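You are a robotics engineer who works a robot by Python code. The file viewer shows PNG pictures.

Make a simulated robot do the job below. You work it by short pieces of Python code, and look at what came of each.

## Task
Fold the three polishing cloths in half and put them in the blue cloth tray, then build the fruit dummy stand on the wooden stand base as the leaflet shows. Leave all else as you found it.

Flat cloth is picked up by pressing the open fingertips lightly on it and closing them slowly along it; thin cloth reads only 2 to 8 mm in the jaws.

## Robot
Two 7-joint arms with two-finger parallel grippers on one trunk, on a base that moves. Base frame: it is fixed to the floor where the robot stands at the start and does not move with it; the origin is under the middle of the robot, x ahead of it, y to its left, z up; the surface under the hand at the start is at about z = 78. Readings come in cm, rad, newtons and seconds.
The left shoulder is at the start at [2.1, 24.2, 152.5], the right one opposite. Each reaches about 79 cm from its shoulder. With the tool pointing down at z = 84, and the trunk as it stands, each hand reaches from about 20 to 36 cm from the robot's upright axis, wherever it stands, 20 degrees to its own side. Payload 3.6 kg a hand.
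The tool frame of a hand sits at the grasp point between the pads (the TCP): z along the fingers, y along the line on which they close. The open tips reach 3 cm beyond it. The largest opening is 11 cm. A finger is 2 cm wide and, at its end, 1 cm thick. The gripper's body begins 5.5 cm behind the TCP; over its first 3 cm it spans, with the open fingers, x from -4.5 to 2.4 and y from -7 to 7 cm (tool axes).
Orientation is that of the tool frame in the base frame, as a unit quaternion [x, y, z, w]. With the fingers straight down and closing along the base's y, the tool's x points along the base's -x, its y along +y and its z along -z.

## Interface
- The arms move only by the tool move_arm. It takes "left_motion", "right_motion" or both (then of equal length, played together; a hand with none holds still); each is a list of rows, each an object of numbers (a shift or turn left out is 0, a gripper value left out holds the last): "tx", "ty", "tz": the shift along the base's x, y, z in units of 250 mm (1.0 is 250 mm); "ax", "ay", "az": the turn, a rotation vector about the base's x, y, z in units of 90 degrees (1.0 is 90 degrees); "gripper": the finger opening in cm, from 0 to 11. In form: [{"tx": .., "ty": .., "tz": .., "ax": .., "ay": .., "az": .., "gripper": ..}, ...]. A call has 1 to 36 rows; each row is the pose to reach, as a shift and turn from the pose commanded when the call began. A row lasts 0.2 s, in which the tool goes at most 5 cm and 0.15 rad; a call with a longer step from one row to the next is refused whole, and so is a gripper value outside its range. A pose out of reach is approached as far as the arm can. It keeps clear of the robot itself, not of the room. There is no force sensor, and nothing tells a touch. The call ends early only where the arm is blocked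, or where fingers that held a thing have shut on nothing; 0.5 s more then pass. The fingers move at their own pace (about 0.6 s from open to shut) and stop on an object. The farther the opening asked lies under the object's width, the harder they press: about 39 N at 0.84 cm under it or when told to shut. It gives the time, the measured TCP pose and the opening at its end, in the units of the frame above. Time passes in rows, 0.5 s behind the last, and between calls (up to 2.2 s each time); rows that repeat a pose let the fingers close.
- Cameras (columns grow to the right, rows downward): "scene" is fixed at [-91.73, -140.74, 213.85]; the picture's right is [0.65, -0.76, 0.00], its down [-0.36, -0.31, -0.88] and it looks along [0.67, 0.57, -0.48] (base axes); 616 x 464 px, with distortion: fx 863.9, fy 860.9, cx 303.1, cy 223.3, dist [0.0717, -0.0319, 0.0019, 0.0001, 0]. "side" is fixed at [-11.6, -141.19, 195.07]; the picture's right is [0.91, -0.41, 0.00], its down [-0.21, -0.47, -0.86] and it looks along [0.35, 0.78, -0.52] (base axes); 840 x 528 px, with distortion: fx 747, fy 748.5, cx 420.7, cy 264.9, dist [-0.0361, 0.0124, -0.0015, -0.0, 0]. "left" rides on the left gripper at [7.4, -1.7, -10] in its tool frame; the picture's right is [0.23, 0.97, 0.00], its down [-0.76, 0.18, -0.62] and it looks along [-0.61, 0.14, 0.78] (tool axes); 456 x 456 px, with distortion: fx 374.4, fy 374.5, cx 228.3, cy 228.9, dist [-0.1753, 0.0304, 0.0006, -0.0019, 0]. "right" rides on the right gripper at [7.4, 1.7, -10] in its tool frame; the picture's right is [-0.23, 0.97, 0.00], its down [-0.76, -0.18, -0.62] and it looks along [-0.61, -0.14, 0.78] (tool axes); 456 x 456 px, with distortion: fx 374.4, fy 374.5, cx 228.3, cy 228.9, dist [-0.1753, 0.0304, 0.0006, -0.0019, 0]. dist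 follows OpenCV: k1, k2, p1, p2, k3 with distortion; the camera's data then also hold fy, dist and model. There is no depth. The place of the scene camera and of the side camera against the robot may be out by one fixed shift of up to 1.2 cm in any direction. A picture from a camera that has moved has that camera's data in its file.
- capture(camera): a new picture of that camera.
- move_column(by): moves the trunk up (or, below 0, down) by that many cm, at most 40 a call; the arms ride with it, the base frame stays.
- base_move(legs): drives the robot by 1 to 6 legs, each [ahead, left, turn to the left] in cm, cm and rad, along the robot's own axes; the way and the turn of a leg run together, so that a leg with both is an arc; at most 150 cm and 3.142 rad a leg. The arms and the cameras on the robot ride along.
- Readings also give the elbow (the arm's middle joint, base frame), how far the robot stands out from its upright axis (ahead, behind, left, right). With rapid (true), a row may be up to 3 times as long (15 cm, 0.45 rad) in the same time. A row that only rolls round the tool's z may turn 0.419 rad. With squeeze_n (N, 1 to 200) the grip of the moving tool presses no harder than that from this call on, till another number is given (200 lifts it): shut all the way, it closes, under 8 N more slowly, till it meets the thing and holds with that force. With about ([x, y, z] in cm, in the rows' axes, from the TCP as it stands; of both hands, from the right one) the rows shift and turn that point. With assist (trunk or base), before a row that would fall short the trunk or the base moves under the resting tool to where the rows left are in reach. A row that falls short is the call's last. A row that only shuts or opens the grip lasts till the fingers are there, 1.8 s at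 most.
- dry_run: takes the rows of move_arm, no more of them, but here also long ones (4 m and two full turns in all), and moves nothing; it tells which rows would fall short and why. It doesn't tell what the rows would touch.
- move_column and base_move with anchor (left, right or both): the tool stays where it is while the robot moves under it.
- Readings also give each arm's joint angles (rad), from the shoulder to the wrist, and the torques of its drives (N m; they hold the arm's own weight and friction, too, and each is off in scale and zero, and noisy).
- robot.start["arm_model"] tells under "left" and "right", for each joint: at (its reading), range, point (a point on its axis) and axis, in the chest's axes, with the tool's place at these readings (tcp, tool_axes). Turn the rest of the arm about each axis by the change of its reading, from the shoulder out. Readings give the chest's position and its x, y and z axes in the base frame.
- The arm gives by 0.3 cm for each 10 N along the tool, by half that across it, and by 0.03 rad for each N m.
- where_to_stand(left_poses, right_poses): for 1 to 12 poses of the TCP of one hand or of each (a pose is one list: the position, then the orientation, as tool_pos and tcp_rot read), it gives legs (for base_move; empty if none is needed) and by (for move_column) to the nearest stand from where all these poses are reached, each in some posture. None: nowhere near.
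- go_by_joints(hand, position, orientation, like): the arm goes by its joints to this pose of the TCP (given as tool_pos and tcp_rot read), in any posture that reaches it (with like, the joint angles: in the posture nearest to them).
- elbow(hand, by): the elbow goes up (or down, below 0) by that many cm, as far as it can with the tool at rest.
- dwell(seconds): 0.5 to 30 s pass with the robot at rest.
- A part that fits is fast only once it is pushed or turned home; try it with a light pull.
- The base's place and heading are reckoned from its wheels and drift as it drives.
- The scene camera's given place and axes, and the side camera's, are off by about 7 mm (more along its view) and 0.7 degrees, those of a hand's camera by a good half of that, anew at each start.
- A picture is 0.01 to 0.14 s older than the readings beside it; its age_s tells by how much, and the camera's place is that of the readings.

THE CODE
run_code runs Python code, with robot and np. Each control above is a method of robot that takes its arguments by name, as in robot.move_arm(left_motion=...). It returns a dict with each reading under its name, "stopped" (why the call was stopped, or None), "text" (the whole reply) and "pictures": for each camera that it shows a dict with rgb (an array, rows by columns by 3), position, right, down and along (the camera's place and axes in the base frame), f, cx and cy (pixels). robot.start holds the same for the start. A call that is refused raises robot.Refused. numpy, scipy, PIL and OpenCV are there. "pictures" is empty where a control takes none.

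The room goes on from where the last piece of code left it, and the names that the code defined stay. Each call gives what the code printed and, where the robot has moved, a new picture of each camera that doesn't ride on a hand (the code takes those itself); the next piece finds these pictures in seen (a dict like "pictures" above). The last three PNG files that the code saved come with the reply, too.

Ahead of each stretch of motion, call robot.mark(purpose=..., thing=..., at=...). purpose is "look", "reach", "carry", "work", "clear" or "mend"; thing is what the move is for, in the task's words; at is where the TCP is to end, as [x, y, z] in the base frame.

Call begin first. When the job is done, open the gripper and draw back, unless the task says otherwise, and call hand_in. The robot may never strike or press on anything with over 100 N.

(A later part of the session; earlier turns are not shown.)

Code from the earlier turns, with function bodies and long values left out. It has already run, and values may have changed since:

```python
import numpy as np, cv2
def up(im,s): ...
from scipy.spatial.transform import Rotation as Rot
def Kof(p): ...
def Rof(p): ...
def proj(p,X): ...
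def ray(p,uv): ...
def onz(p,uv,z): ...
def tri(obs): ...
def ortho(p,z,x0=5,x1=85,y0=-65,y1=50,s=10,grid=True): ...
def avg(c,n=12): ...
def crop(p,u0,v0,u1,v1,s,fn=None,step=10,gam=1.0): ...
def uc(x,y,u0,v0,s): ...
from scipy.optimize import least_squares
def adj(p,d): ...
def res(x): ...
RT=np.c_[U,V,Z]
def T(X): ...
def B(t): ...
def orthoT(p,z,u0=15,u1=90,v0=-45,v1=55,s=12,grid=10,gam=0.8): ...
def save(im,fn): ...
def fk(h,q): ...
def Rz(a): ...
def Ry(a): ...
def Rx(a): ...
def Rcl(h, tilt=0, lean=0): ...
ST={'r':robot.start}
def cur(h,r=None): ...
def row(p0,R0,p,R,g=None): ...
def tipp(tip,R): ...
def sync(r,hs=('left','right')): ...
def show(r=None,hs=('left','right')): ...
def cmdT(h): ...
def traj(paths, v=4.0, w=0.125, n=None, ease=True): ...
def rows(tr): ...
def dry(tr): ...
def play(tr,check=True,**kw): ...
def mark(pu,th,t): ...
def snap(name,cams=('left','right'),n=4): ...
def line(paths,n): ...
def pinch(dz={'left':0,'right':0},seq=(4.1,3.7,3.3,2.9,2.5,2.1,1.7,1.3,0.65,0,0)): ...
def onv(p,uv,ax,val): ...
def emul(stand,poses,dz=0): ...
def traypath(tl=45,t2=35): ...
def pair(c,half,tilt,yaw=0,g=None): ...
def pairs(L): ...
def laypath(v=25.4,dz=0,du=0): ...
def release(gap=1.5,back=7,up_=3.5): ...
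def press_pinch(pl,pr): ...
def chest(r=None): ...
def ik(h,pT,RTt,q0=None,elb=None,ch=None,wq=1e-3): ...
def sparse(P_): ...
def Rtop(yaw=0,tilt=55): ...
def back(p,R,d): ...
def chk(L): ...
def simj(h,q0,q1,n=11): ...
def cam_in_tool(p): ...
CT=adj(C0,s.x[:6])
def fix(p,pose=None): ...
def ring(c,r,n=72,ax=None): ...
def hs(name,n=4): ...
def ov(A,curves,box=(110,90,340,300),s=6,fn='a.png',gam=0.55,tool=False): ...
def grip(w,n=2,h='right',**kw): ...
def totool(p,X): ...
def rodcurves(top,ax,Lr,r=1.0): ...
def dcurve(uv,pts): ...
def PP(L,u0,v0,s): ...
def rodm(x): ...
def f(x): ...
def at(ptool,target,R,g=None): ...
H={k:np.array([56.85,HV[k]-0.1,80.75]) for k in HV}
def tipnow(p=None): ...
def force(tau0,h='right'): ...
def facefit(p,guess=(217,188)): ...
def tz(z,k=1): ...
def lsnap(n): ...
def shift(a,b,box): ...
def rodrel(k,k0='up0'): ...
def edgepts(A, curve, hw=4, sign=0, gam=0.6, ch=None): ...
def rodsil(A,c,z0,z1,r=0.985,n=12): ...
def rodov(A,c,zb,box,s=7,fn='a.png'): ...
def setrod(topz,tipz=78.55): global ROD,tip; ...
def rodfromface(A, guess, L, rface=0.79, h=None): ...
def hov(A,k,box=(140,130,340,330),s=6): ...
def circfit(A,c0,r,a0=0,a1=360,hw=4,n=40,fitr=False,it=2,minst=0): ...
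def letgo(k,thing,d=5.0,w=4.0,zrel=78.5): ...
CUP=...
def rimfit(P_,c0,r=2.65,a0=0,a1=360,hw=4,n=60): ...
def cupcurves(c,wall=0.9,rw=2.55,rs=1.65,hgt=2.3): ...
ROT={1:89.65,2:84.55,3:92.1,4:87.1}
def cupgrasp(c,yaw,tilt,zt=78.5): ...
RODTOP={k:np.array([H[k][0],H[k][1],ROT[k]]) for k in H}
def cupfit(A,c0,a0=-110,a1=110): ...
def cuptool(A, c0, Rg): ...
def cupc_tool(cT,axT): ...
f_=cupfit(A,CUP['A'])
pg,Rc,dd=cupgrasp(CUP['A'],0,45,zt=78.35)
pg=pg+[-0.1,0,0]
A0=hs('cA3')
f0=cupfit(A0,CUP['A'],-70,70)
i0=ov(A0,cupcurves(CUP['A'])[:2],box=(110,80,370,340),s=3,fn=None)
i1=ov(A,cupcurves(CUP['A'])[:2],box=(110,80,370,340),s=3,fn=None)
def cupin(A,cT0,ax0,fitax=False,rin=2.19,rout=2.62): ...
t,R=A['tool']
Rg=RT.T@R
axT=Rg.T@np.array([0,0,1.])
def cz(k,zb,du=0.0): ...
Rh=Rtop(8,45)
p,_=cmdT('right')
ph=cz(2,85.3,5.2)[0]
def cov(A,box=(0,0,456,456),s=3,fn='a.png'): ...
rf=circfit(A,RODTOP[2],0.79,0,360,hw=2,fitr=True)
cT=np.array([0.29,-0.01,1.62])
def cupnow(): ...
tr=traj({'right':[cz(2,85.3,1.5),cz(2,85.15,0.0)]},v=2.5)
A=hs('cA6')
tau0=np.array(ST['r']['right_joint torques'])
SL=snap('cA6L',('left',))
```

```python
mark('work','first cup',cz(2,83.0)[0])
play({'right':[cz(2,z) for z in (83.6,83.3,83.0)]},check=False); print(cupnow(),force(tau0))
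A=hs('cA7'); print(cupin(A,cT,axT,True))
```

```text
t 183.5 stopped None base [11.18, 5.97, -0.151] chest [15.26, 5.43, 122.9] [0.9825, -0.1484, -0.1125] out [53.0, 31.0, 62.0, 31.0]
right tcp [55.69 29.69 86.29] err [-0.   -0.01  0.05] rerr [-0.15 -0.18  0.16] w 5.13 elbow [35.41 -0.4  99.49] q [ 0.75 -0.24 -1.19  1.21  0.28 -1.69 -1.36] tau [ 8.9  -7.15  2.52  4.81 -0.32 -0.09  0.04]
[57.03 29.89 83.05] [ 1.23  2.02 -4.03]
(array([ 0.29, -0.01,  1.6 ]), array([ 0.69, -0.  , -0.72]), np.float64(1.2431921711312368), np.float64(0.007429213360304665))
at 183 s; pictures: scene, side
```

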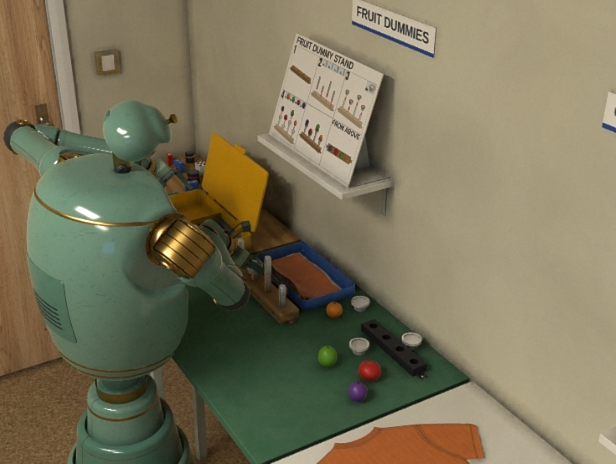

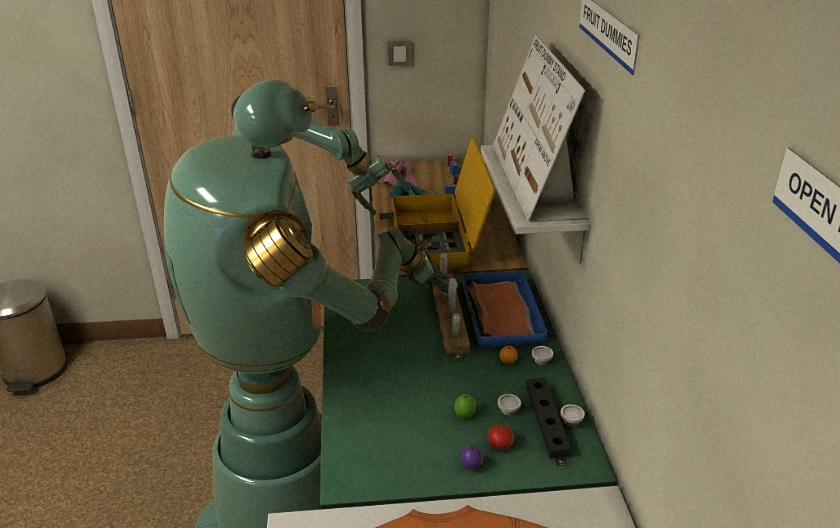

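```python
play({'right':[cz(2,z) for z in (82.9,82.75,82.6)]},check=False,squeeze_n=15); print(cupnow(),force(tau0))
A=hs('cA8'); print(cupin(A,cT,axT,True))
SL=snap('cA8L',('left',)); save(crop(SL['left'],150,200,270,320,7,gam=0.7),'b.png')
```

```text
t 184.1 stopped None base [11.18, 5.97, -0.151] chest [15.19, 5.43, 122.88] [0.9825, -0.1485, -0.112] out [53.0, 31.0, 62.0, 31.0]
right tcp [55.66 29.73 86.26] err [-0.04  0.03  0.42] rerr [ 0.06 -0.61  0.21] w 5.12 elbow [35.39 -0.31 99.5 ] q [ 0.75 -0.24 -1.2   1.21  0.27 -1.68 -1.36] tau [ 5.64 -5.16  1.74  2.86  0.69  0.28  0.03]
[57.   29.94 83.03] [  1.11   2.36 -11.35]
(array([ 0.3 , -0.01,  1.6 ]), array([ 0.7 , -0.  , -0.72]), np.float64(0.8639935119829407), np.float64(0.007203669618105923))
at 184 s; pictures: scene, side, b.png
```

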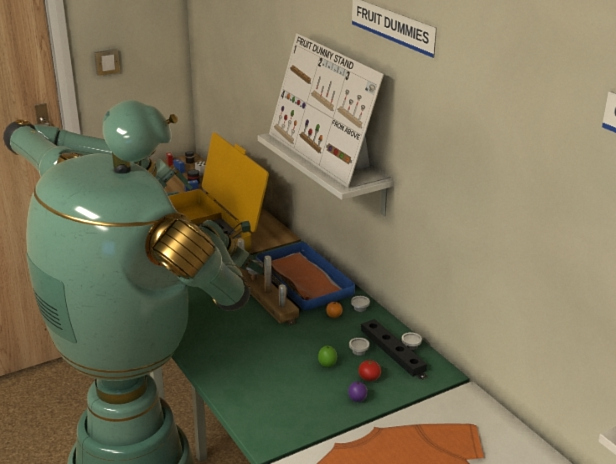

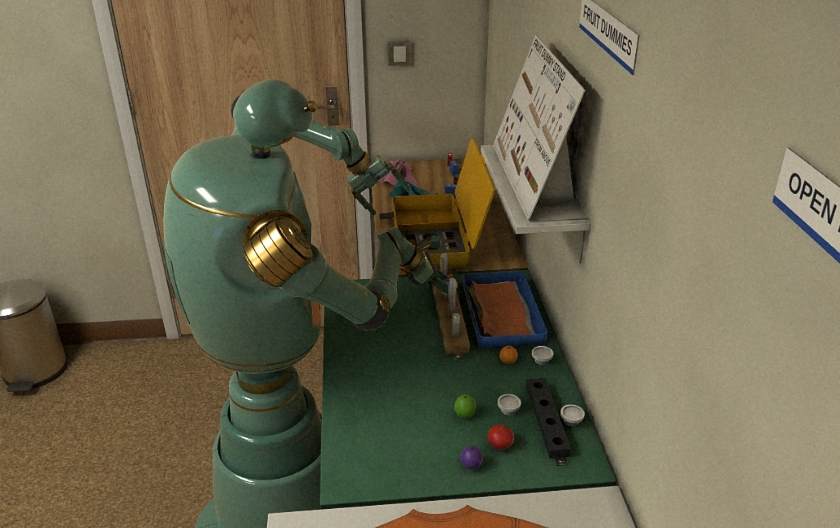

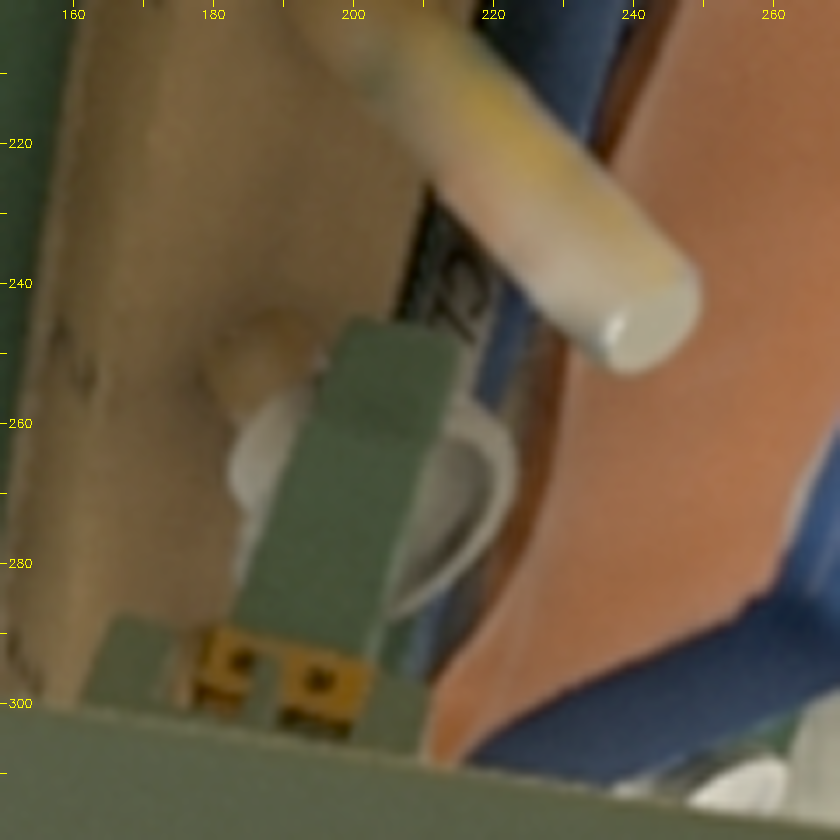

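```python
def cupgo(k,thing,d=7.5,w=6.7):
    zs=ROT[k]-1.55; p0=cz(k,zs)[0]; pb=back(p0,Rh,d)
    mark('clear',thing,pb)
    play({'right':[(p0,Rh,0.0),(p0,Rh,w),(p0,Rh,w),(p0,Rh,w)]+[(back(p0,Rh,d*f),Rh,w) for f in (0.12,0.4,0.75,1.0)]},check=False)
cupgo(2,'first cup')
A=hs('cAdone'); CUPON={}
f_=cupfit(A,RODTOP[2]+[0,0,0.78]); print(f_); CUPON[2]=f_[0]
ov(A,cupcurves(RODTOP[2]+[0,0,0.78])[:2],box=(0,0,456,456),s=2,fn='b.png')
pg,Rc,dd=cupgrasp(CUP['B'],0,30,zt=78.35); pre=back(pg,Rc,5.5)
mark('reach','second cup',pg)
play(traj({'right':[((51,12,91.8),Rtop(5,40),6.7),((57.5,-5,90),Rtop(1,32),6.7),(pre,Rc,6.7)]},v=4.5))
A=hs('cB0'); f_=cupfit(A,CUP['B']); print(f_)
im=ov(A,cupcurves(f_[0])[:2],box=(0,0,456,456),s=2)
```

```text
t 186.4 stopped None base [11.18, 5.97, -0.151] chest [15.29, 5.46, 122.88] [0.9825, -0.1485, -0.1126] out [48.0, 31.0, 62.0, 30.0]
right tcp [50.48 28.91 91.44] err [ 0.03 -0.05 -0.1 ] rerr [ 0.04  0.02 -0.11] w 6.71 elbow [33.7  -0.9  98.11] q [ 0.67 -0.23 -1.19  1.51  0.38 -2.04 -1.27] tau [ 9.17 -8.97  2.98  5.77 -0.65 -0.14  0.03]
(array([57.09, 29.92, 85.33]), np.float64(2.6300029535134843), np.float64(0.010425907253082123))
t 189.6 stopped None base [11.18, 5.97, -0.151] chest [15.28, 5.43, 122.88] [0.9825, -0.1484, -0.1126] out [52.0, 31.0, 62.0, 52.0]
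right tcp [ 62.09 -12.03  86.2 ] err [-0.01 -0.03 -0.01] rerr [-0.16  0.01 -0.19] w 6.71 elbow [ 31.48 -31.66 100.5 ] q [ 0.4   0.75 -0.55  1.92  0.9  -1.63 -1.82] tau [ 8.24  5.25  5.08  5.11 -0.49  0.02  0.07]
(array([ 65.75, -12.08,  80.3 ]), np.float64(2.6227581040710586), np.float64(0.004638889781529265))
at 190 s; pictures: scene, side, b.png, a.png
```

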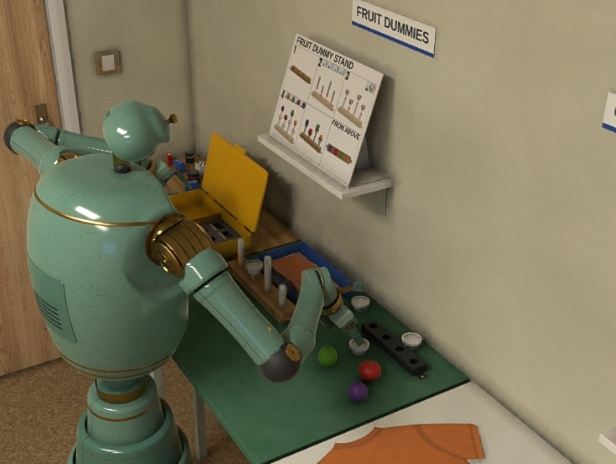

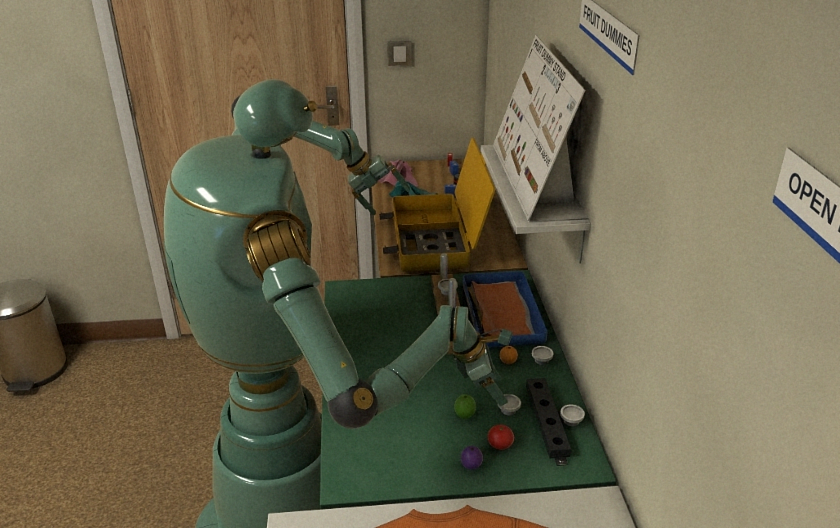

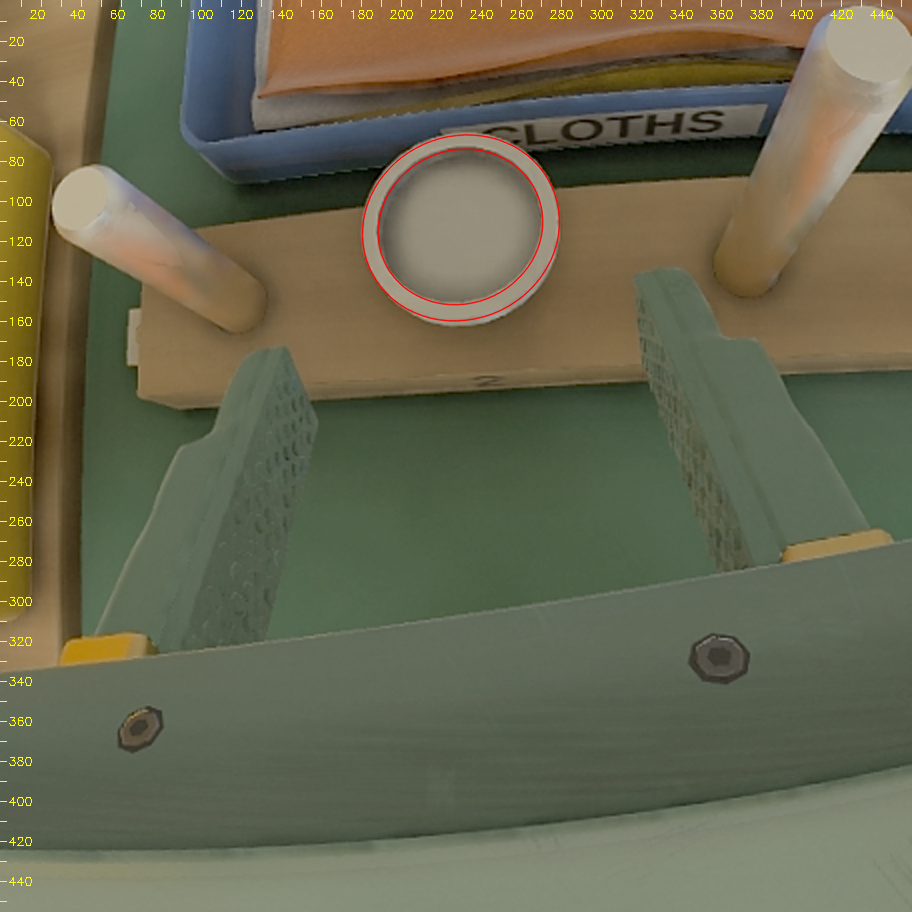

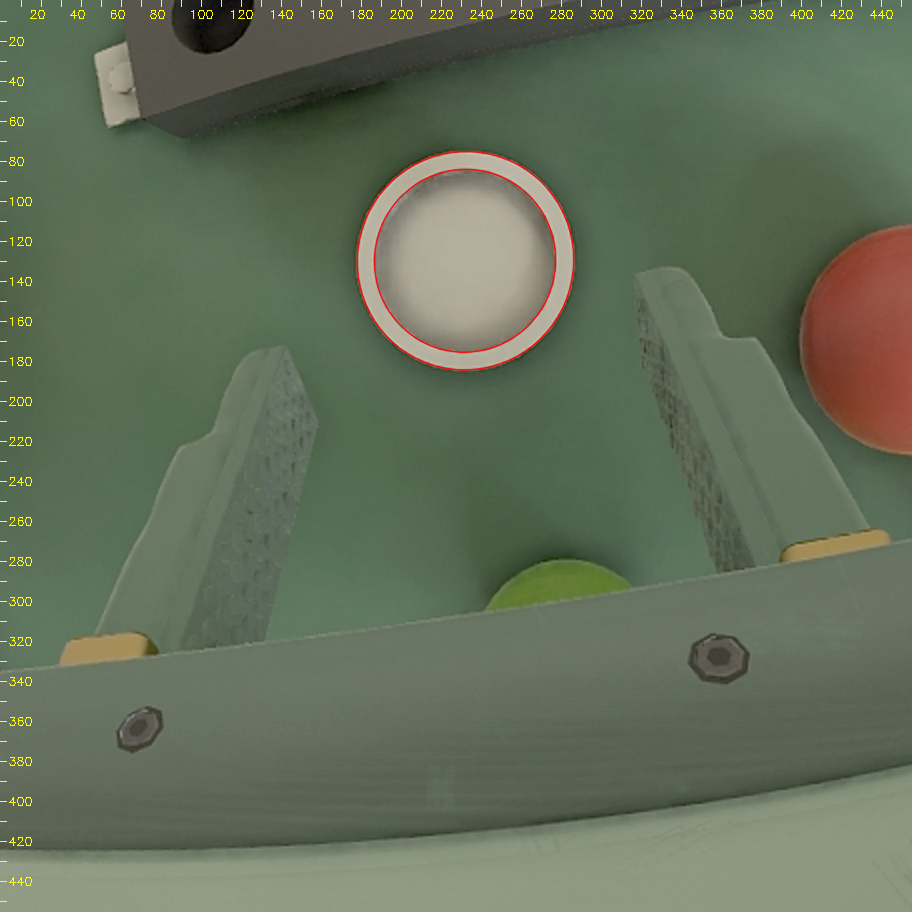

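```python
def takecup(c,yaw,tilt,name,zt=78.35):
    global cT,axT,A,Rc
    pg,Rc,dd=cupgrasp(c,yaw,tilt,zt=zt); pg=pg-0.1*np.array([np.cos(np.radians(yaw)),np.sin(np.radians(yaw)),0])
    play(traj({'right':[(pg,Rc,6.6)]}))
    grip(0.0,1,squeeze_n=7)
    A=hs(name); t,R=A['tool']; Rg=RT.T@R; cT=Rg.T@(np.array(c)-T(t)); cT[1]=0; axT=Rg.T@np.array([0,0,1.]); print(cT)
    r_=cupin(A,cT,axT); print(r_,cupin(A,cT,axT,True))
    ov(A,cupc_tool(r_[0],axT)[:2],box=(0,0,456,456),s=2,tool=True); return r_
CUP['B']=f_[0]; r_=takecup(CUP['B'],0,30,'cB1')
```

```text
t 191.0 stopped None base [11.18, 5.97, -0.151] chest [15.27, 5.43, 122.87] [0.9825, -0.1484, -0.1125] out [54.0, 31.0, 62.0, 50.0]
right tcp [ 64.7  -12.02  81.47] err [-0.07  0.05  0.02] rerr [-0.05  0.03 -0.16] w 6.71 elbow [ 32.22 -29.48  99.28] q [ 0.43  0.68 -0.59  1.71  0.78 -1.44 -1.94] tau [ 8.64  5.83  5.03  5.31 -0.44  0.18  0.06]
t 192.6 stopped None base [11.18, 5.97, -0.151] chest [15.28, 5.44, 122.87] [0.9825, -0.1484, -0.1126] out [54.0, 31.0, 62.0, 50.0]
right tcp [ 64.72 -11.99  81.45] err [-0.05  0.08  0.  ] rerr [-0.05  0.03 -0.16] w 5.12 elbow [ 32.22 -29.48  99.28] q [ 0.43  0.67 -0.59  1.7   0.78 -1.44 -1.94] tau [ 8.17  5.47  4.54  4.67 -0.26  0.07 -0.01]
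[0.32 0.   1.51]
(array([ 0.35, -0.03,  1.44]), array([ 0.5 ,  0.  , -0.87]), np.float64(0.0), np.float64(0.0037060378397066884)) (array([ 0.35, -0.03,  1.43]), array([ 0.49,  0.  , -0.87]), np.float64(0.4095408843375292), np.float64(0.003837256233755859))
at 193 s; pictures: scene, side, a.png
```

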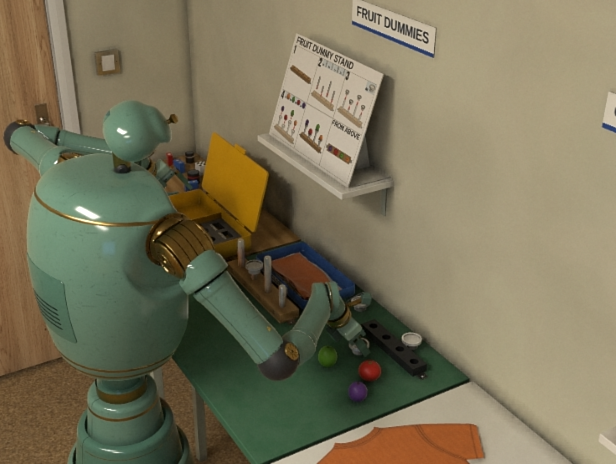

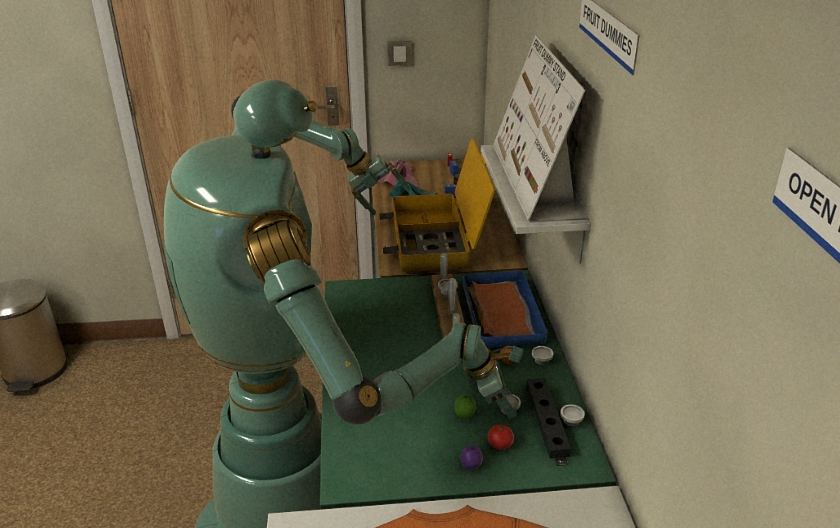

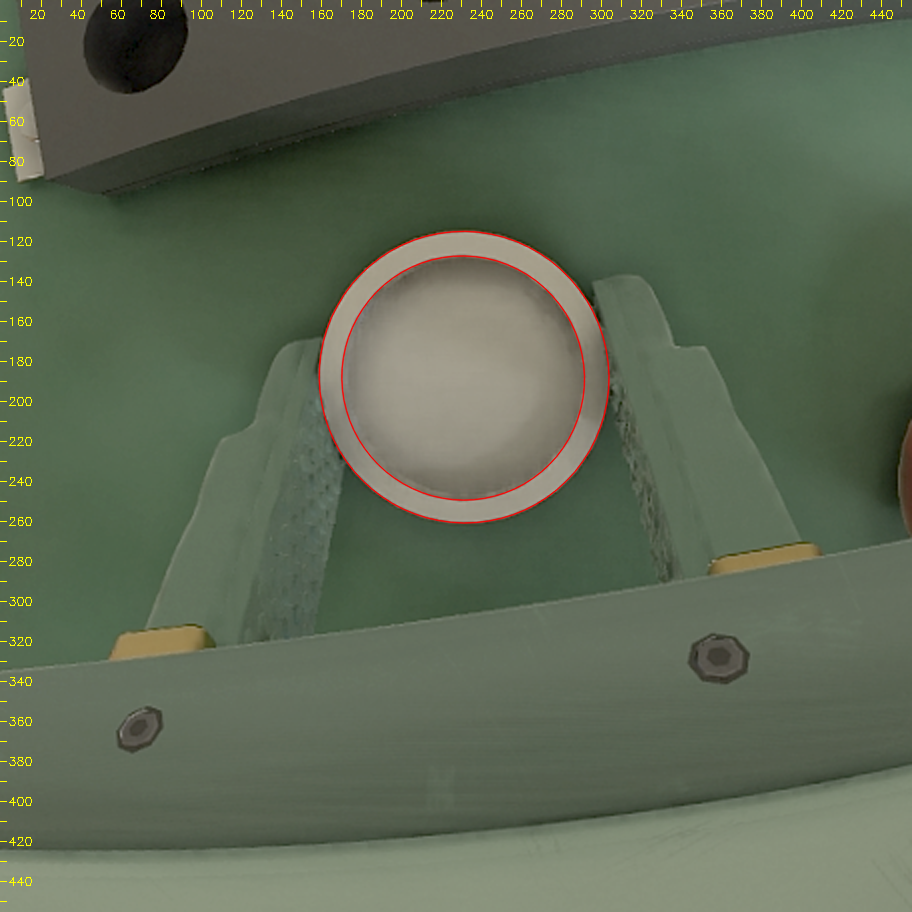

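```python
cT=(cT+r_[0])/2; Rh=Rtop(4,30)
p,_=cmdT('right'); ph=cz(4,87.85,4.6)[0]
mark('carry','second cup',cz(4,85.6)[0])
play(traj({'right':[(p+[-0.3,0.3,3.8],Rc,0.0),((59,-4,90.2),Rtop(1,30),0.0),((52.3,7,91.3),Rtop(3,30),0.0),(ph,Rh,0.0)]},v=3.5))
A=hs('cB2'); print(cupin(A,cT,axT,True)); rf=circfit(A,RODTOP[4],0.79,0,360,hw=5,it=3,fitr=True); print(rf)
im=cov(A,s=2)
```

```text
t 195.6 stopped None base [11.18, 5.97, -0.151] chest [15.29, 5.44, 122.85] [0.9825, -0.1484, -0.1128] out [48.0, 31.0, 62.0, 32.0]
right tcp [51.31 12.8  91.23] err [-0.05  0.11 -0.03] rerr [-0.13 -0.06 -0.22] w 5.12 elbow [ 32.68 -11.89  94.61] q [ 0.51  0.1  -0.89  2.    0.85 -2.41 -1.25] tau [ 8.4  -3.35  2.59  5.89 -0.43 -0.05 -0.02]
(array([ 0.34, -0.04,  1.48]), array([ 0.53,  0.  , -0.85]), np.float64(-1.811100766402037), np.float64(0.007036133779389608))
(array([57.02, 13.18, 87.1 ]), np.float64(0.802018997657334), np.float64(0.004336949331289919))
at 196 s; pictures: scene, side, a.png
```

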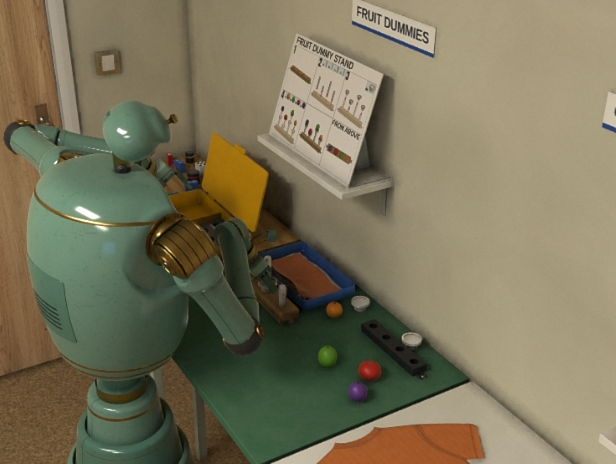

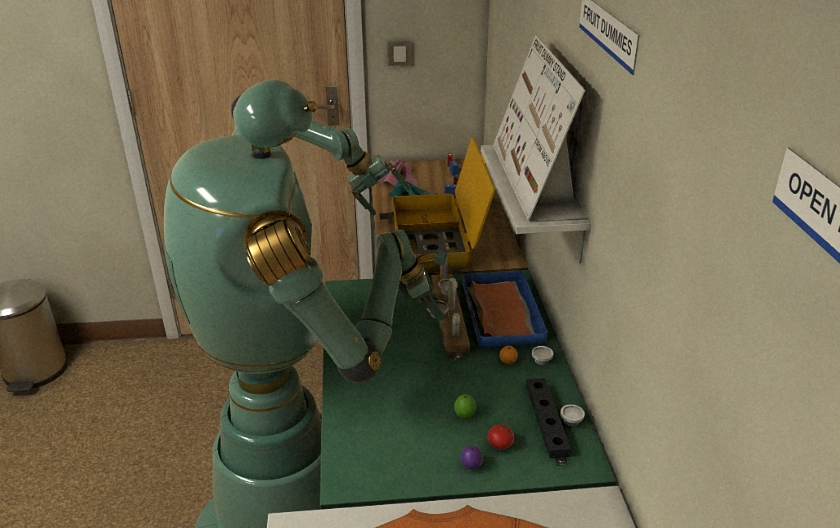

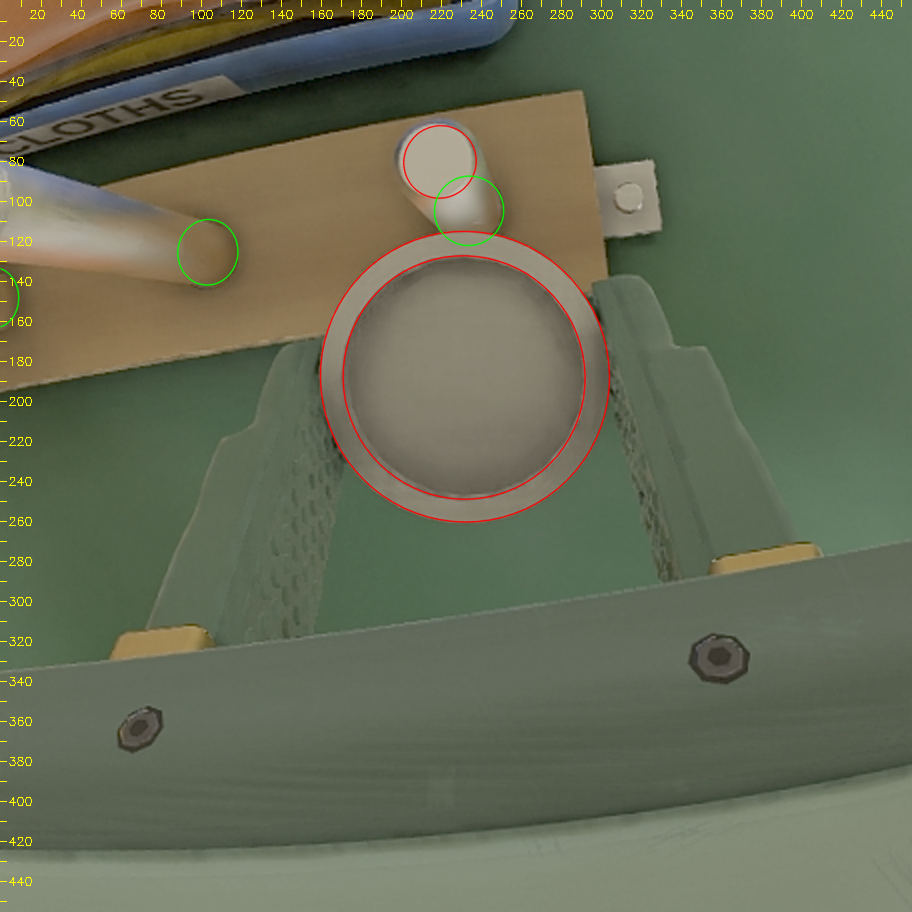

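```python
def putcup(k,name,thing,du=1.4):
    global A,tau0
    z0=ROT[k]
    tau0=np.array(ST['r']['right_joint torques'])
    tr=traj({'right':[cz(k,z0+0.75,du),cz(k,z0+0.6,0.0)]},v=2.5); tr['right']+=[cz(k,z0+d) for d in (0.35,0.0,-0.35,-0.75,-1.15,-1.45)]
    play(tr); c_=cupnow(); print(c_,RODTOP[k])
    A=hs(name); r1=cupin(A,cT,axT,True); print(r1); tau0=np.array(ST['r']['right_joint torques'])
    if c_[2]<z0-1.3 and np.linalg.norm(r1[0]-cT)<0.15:
        mark('work',thing,cz(k,z0-1.5)[0])
        play({'right':[cz(k,z0+d) for d in (-1.65,-1.8,-1.95)]},check=False,squeeze_n=15); print(cupnow(),force(tau0))
        A=hs(name+'p'); print(cupin(A,cT,axT,True))
    cov(A,s=2)
RODTOP[4]=np.array([57.02,13.14,87.1]); putcup(4,'cB3','second cup')
```

```text
t 198.1 stopped None base [11.18, 5.97, -0.151] chest [15.3, 5.45, 122.85] [0.9825, -0.1484, -0.1128] out [50.0, 31.0, 62.0, 33.0]
right tcp [56.02 13.11 89.02] err [ 0.02  0.06 -0.04] rerr [-0.04  0.07 -0.2 ] w 5.12 elbow [ 36.06 -12.87  96.41] q [ 0.63  0.15 -0.92  1.82  0.81 -2.16 -1.36] tau [10.28 -3.41  3.51  5.49 -0.53 -0.08  0.  ]
[57.04 13.19 85.61] [57.02 13.14 87.1 ]
(array([ 0.34, -0.03,  1.46]), array([ 0.51,  0.  , -0.86]), np.float64(-0.6157132998177647), np.float64(0.006914082376506148))
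t 198.9 stopped None base [11.18, 5.97, -0.151] chest [15.21, 5.44, 122.88] [0.9825, -0.1485, -0.1121] out [50.0, 31.0, 62.0, 33.0]
right tcp [55.95 13.15 88.97] err [-0.05  0.1   0.41] rerr [-0.05 -0.19  0.02] w 5.08 elbow [ 35.99 -13.    96.52] q [ 0.63  0.16 -0.93  1.82  0.8  -2.15 -1.37] tau [ 7.19 -1.63  2.09  3.06  0.22  0.1   0.04]
[56.97 13.24 85.56] [ 0.46 -0.26 -8.27]
(array([ 0.34, -0.03,  1.45]), array([ 0.5 ,  0.  , -0.86]), np.float64(-0.2398958046070391), np.float64(0.006698758834981611))
at 199 s; pictures: scene, side, a.png
```

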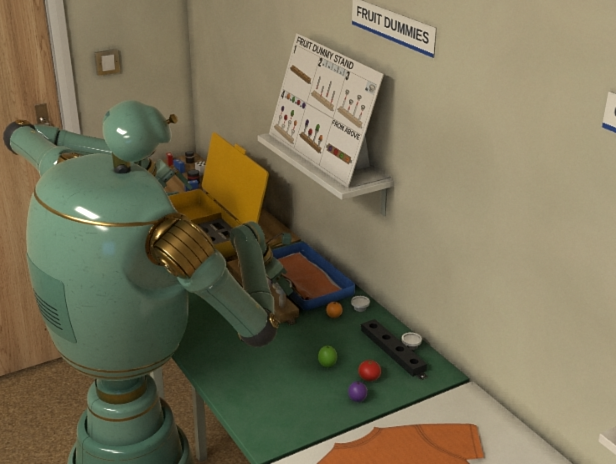

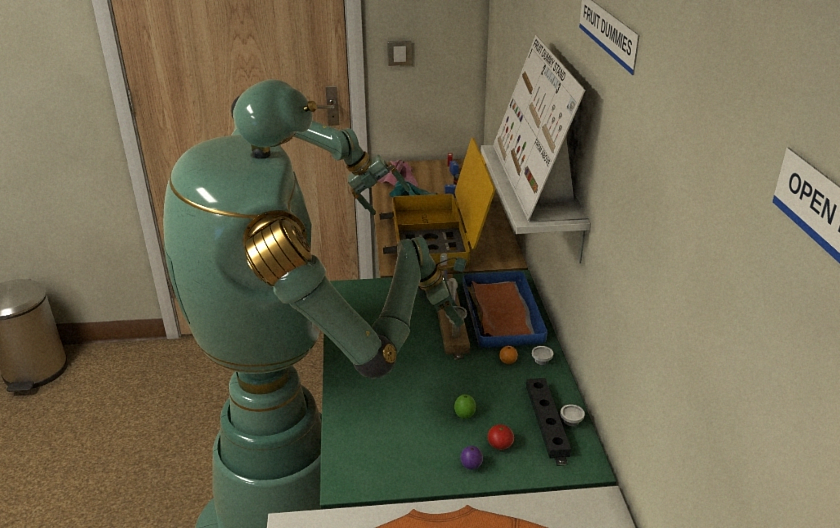

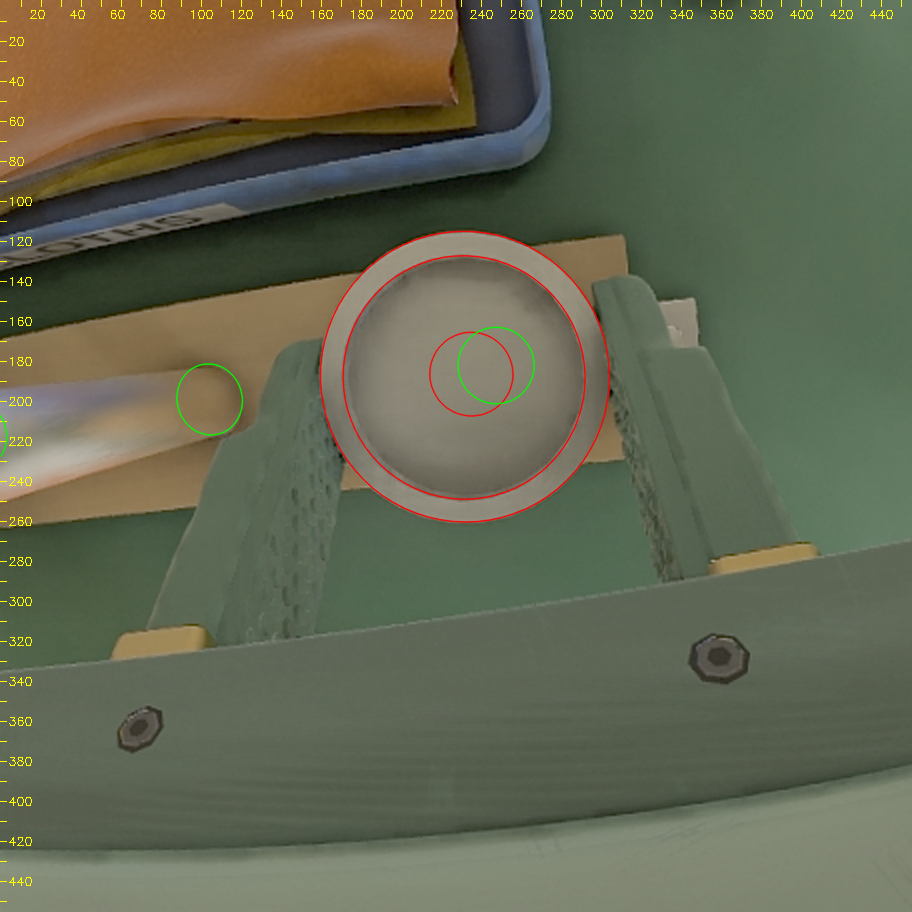

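```python
cupgo(4,'second cup',d=5.5)
A=hs('cBdone'); f_=cupfit(A,RODTOP[4]+[0,0,0.78]); print(f_); CUPON[4]=f_[0]
ov(A,cupcurves(RODTOP[4]+[0,0,0.78])[:2],box=(0,0,456,456),s=2,fn='b.png')
pg,Rc,dd=cupgrasp(CUP['D'],0,46,zt=78.35); pre=back(pg,Rc,5.5)
mark('reach','third cup',pg)
play(traj({'right':[((60,2,93.0),Rtop(3,36),6.7),((69,-13,88.5),Rtop(0,44),6.7),(pre,Rc,6.7)]},v=4.5))
A=hs('cD0'); f_=cupfit(A,CUP['D']); print(f_)
im=ov(A,cupcurves(f_[0])[:2],box=(0,0,456,456),s=2)
```

```text
t 201.0 stopped None base [11.18, 5.97, -0.151] chest [15.27, 5.46, 122.86] [0.9825, -0.1484, -0.1127] out [48.0, 31.0, 62.0, 31.0]
right tcp [53.19 12.92 93.7 ] err [-0.06  0.06 -0.02] rerr [ 0.11 -0.01  0.2 ] w 6.69 elbow [ 33.95 -10.63  95.31] q [ 0.56  0.07 -0.82  1.98  0.92 -2.48 -1.27] tau [ 8.81 -4.14  2.51  5.12 -0.53 -0.24  0.06]
(array([56.99, 13.23, 87.88]), np.float64(2.618980785868259), np.float64(0.004969784245199449))
t 203.7 stopped None base [11.18, 5.97, -0.151] chest [15.28, 5.43, 122.85] [0.9825, -0.1485, -0.1129] out [63.0, 31.0, 62.0, 52.0]
right tcp [ 73.84 -16.97  84.97] err [ 0.    0.05 -0.  ] rerr [ 0.13  0.22 -0.13] w 6.69 elbow [ 35.34 -31.16 102.71] q [ 0.59  0.77 -0.7   1.49  0.59 -1.   -2.04] tau [10.12  6.67  5.8   4.49 -0.56  0.16  0.04]
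(array([ 79.06, -16.93,  80.3 ]), np.float64(2.6294729839364037), np.float64(0.005223853222396491))
at 204 s; pictures: scene, side, b.png, a.png
```

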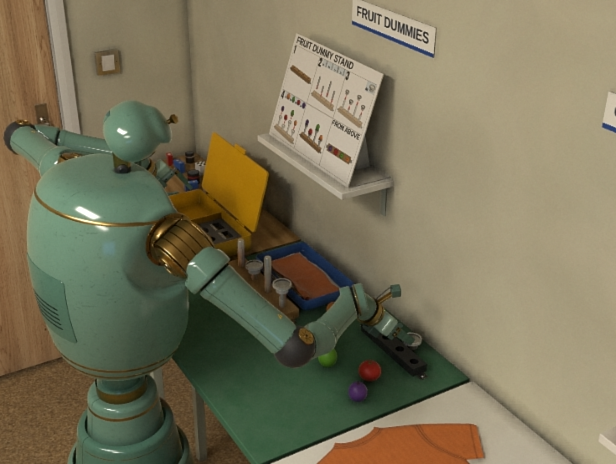

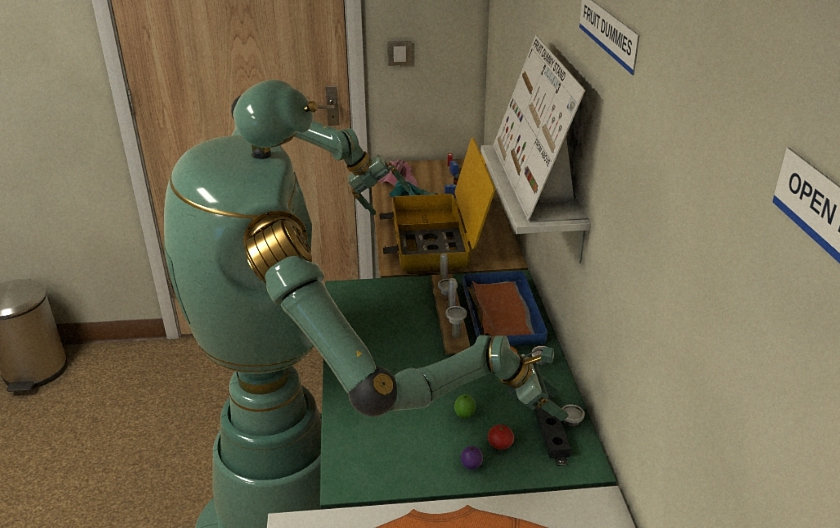

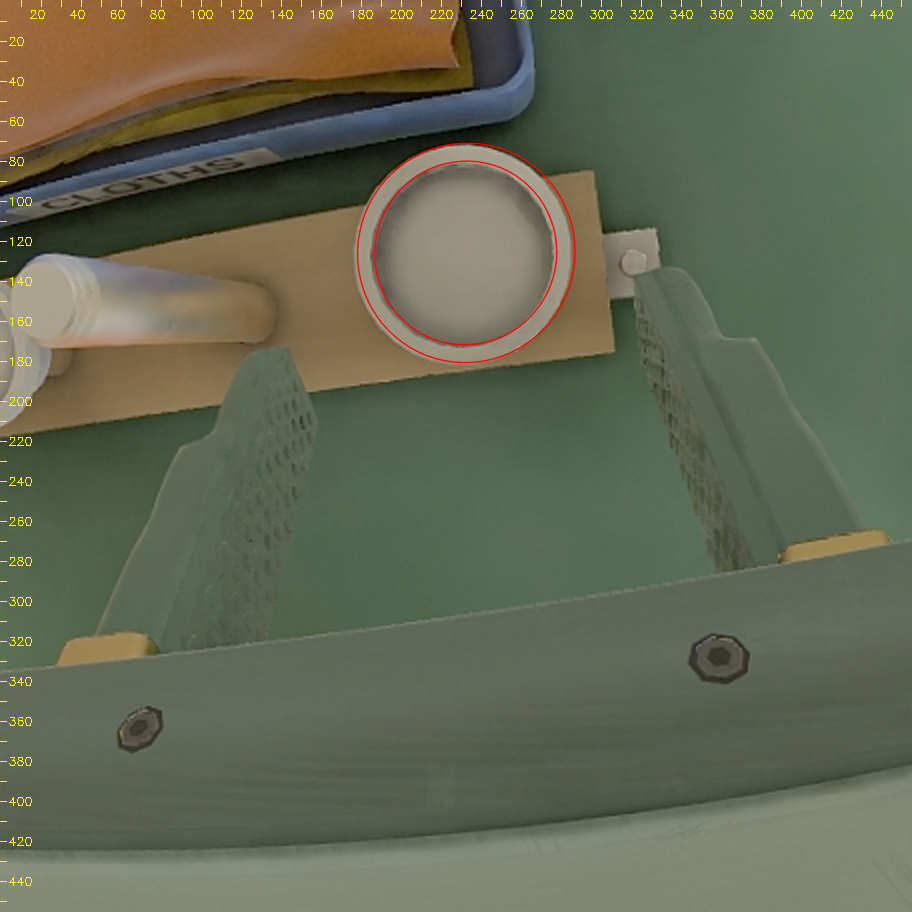

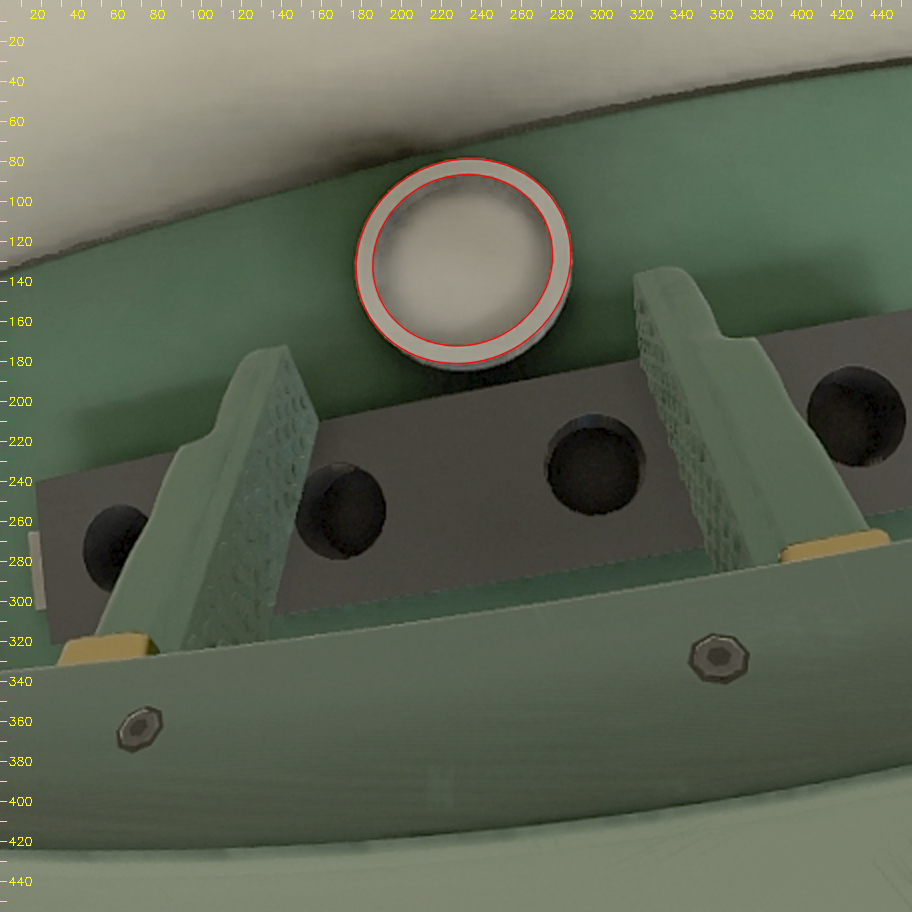

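```python
CUP['D']=f_[0]; r_=takecup(CUP['D'],0,46,'cD1')
```

```text
t 205.0 stopped None base [11.18, 5.97, -0.151] chest [15.28, 5.43, 122.85] [0.9825, -0.1484, -0.1129] out [67.0, 31.0, 62.0, 49.0]
right tcp [ 77.61 -16.88  81.14] err [-0.07  0.05 -0.01] rerr [ 0.13  0.22 -0.13] w 6.69 elbow [ 38.03 -27.31 102.11] q [ 0.71  0.64 -0.76  1.17  0.55 -0.81 -2.17] tau [11.9   5.14  5.19  4.7  -0.45  0.25  0.04]
t 206.3 stopped None base [11.18, 5.97, -0.151] chest [15.27, 5.43, 122.85] [0.9825, -0.1484, -0.1129] out [67.0, 31.0, 62.0, 49.0]
right tcp [ 77.61 -16.9   81.18] err [-0.07  0.03  0.03] rerr [-0.02  0.19 -0.07] w 5.14 elbow [ 38.07 -27.38 102.18] q [ 0.71  0.64 -0.76  1.17  0.55 -0.81 -2.17] tau [11.65  4.71  4.55  4.46 -0.37  0.33  0.06]
[0.38 0.   1.65]
(array([ 0.49, -0.02,  1.56]), array([ 0.72,  0.  , -0.7 ]), np.float64(0.0), np.float64(0.007051919566660292)) (array([ 0.48, -0.02,  1.57]), array([ 0.71,  0.  , -0.7 ]), np.float64(0.3428352831645414), np.float64(0.0070220899699209305))
at 206 s; pictures: scene, side, a.png
```

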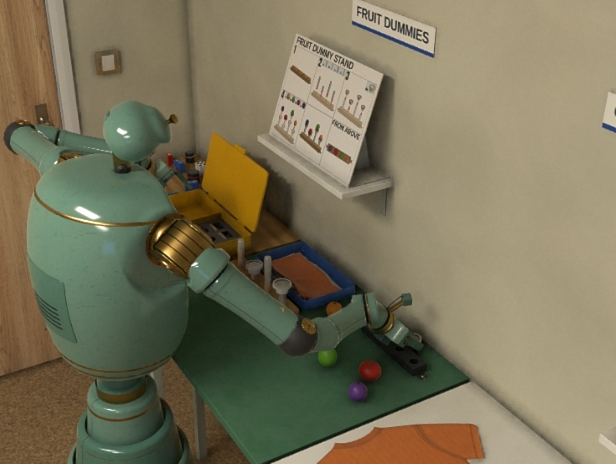

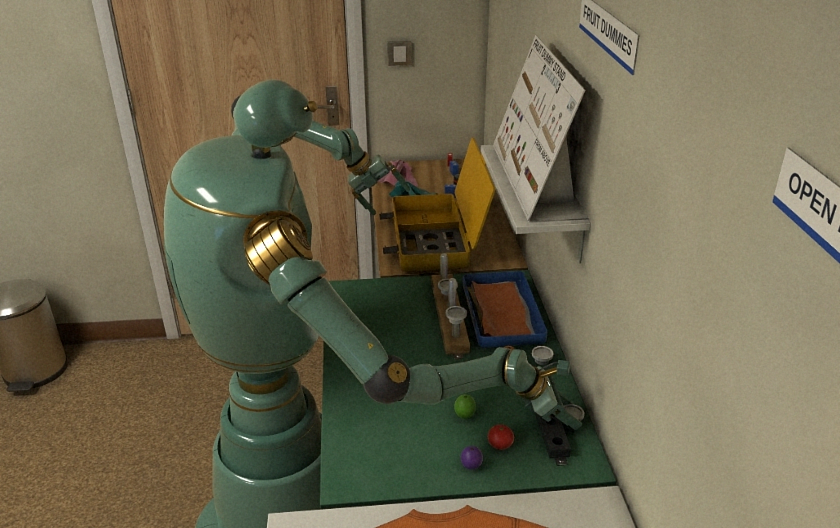

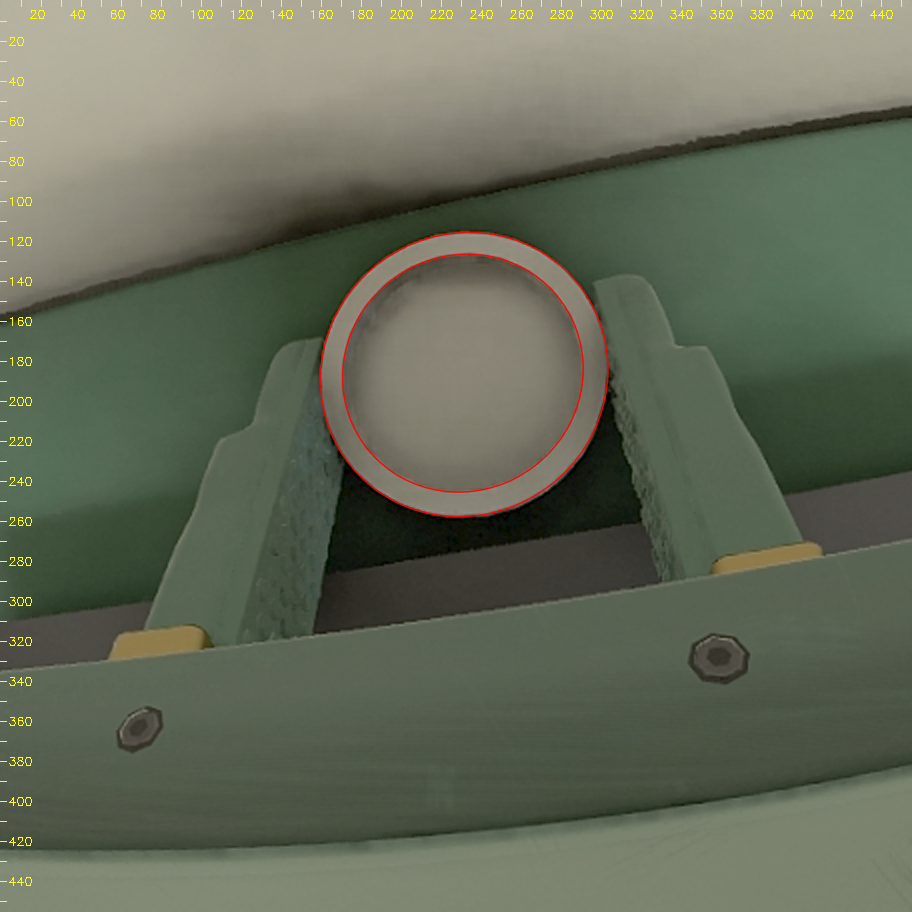

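```python
cT=(cT+r_[0])/2; Rh=Rtop(42,46)
p,_=cmdT('right'); ph=cz(1,ROT[1]+0.75,5.2)[0]; print(ph)
mark('carry','third cup',cz(1,ROT[1]-1.5)[0])
tr=traj({'right':[(p+[-0.3,0.2,4.0],Rc,0.0),((72,-12,89.5),Rtop(2,46),0.0),((56,7,96.0),Rtop(14,46),0.0),((51.2,22,96.3),Rtop(28,46),0.0),(ph,Rh,0.0)]},v=4.0)
play(tr)
A=hs('cD2'); print(cupin(A,cT,axT,True)); rf=circfit(A,RODTOP[1],0.79,0,360,hw=5,it=3,fitr=True); print(rf)
im=cov(A,s=2)
```

```text
[52.04 33.84 93.5 ]
t 210.7 stopped None base [11.18, 5.97, -0.151] chest [15.27, 5.45, 122.87] [0.9825, -0.1484, -0.1127] out [51.0, 31.0, 62.0, 30.0]
right tcp [51.97 33.92 93.47] err [-0.07  0.08 -0.03] rerr [0.16 0.03 0.07] w 5.14 elbow [ 39.14  -3.59 100.88] q [ 0.86 -0.11 -1.23  1.54  0.57 -1.52 -1.88] tau [10.2  -6.16  4.75  5.73 -0.59  0.27 -0.04]
(array([ 0.46, -0.01,  1.6 ]), array([ 0.71,  0.  , -0.71]), np.float64(0.8203144164751369), np.float64(0.00984332752461059))
(array([56.86, 38.21, 89.65]), np.float64(0.8064102328559667), np.float64(0.014233409159849386))
at 211 s; pictures: scene, side, a.png
```

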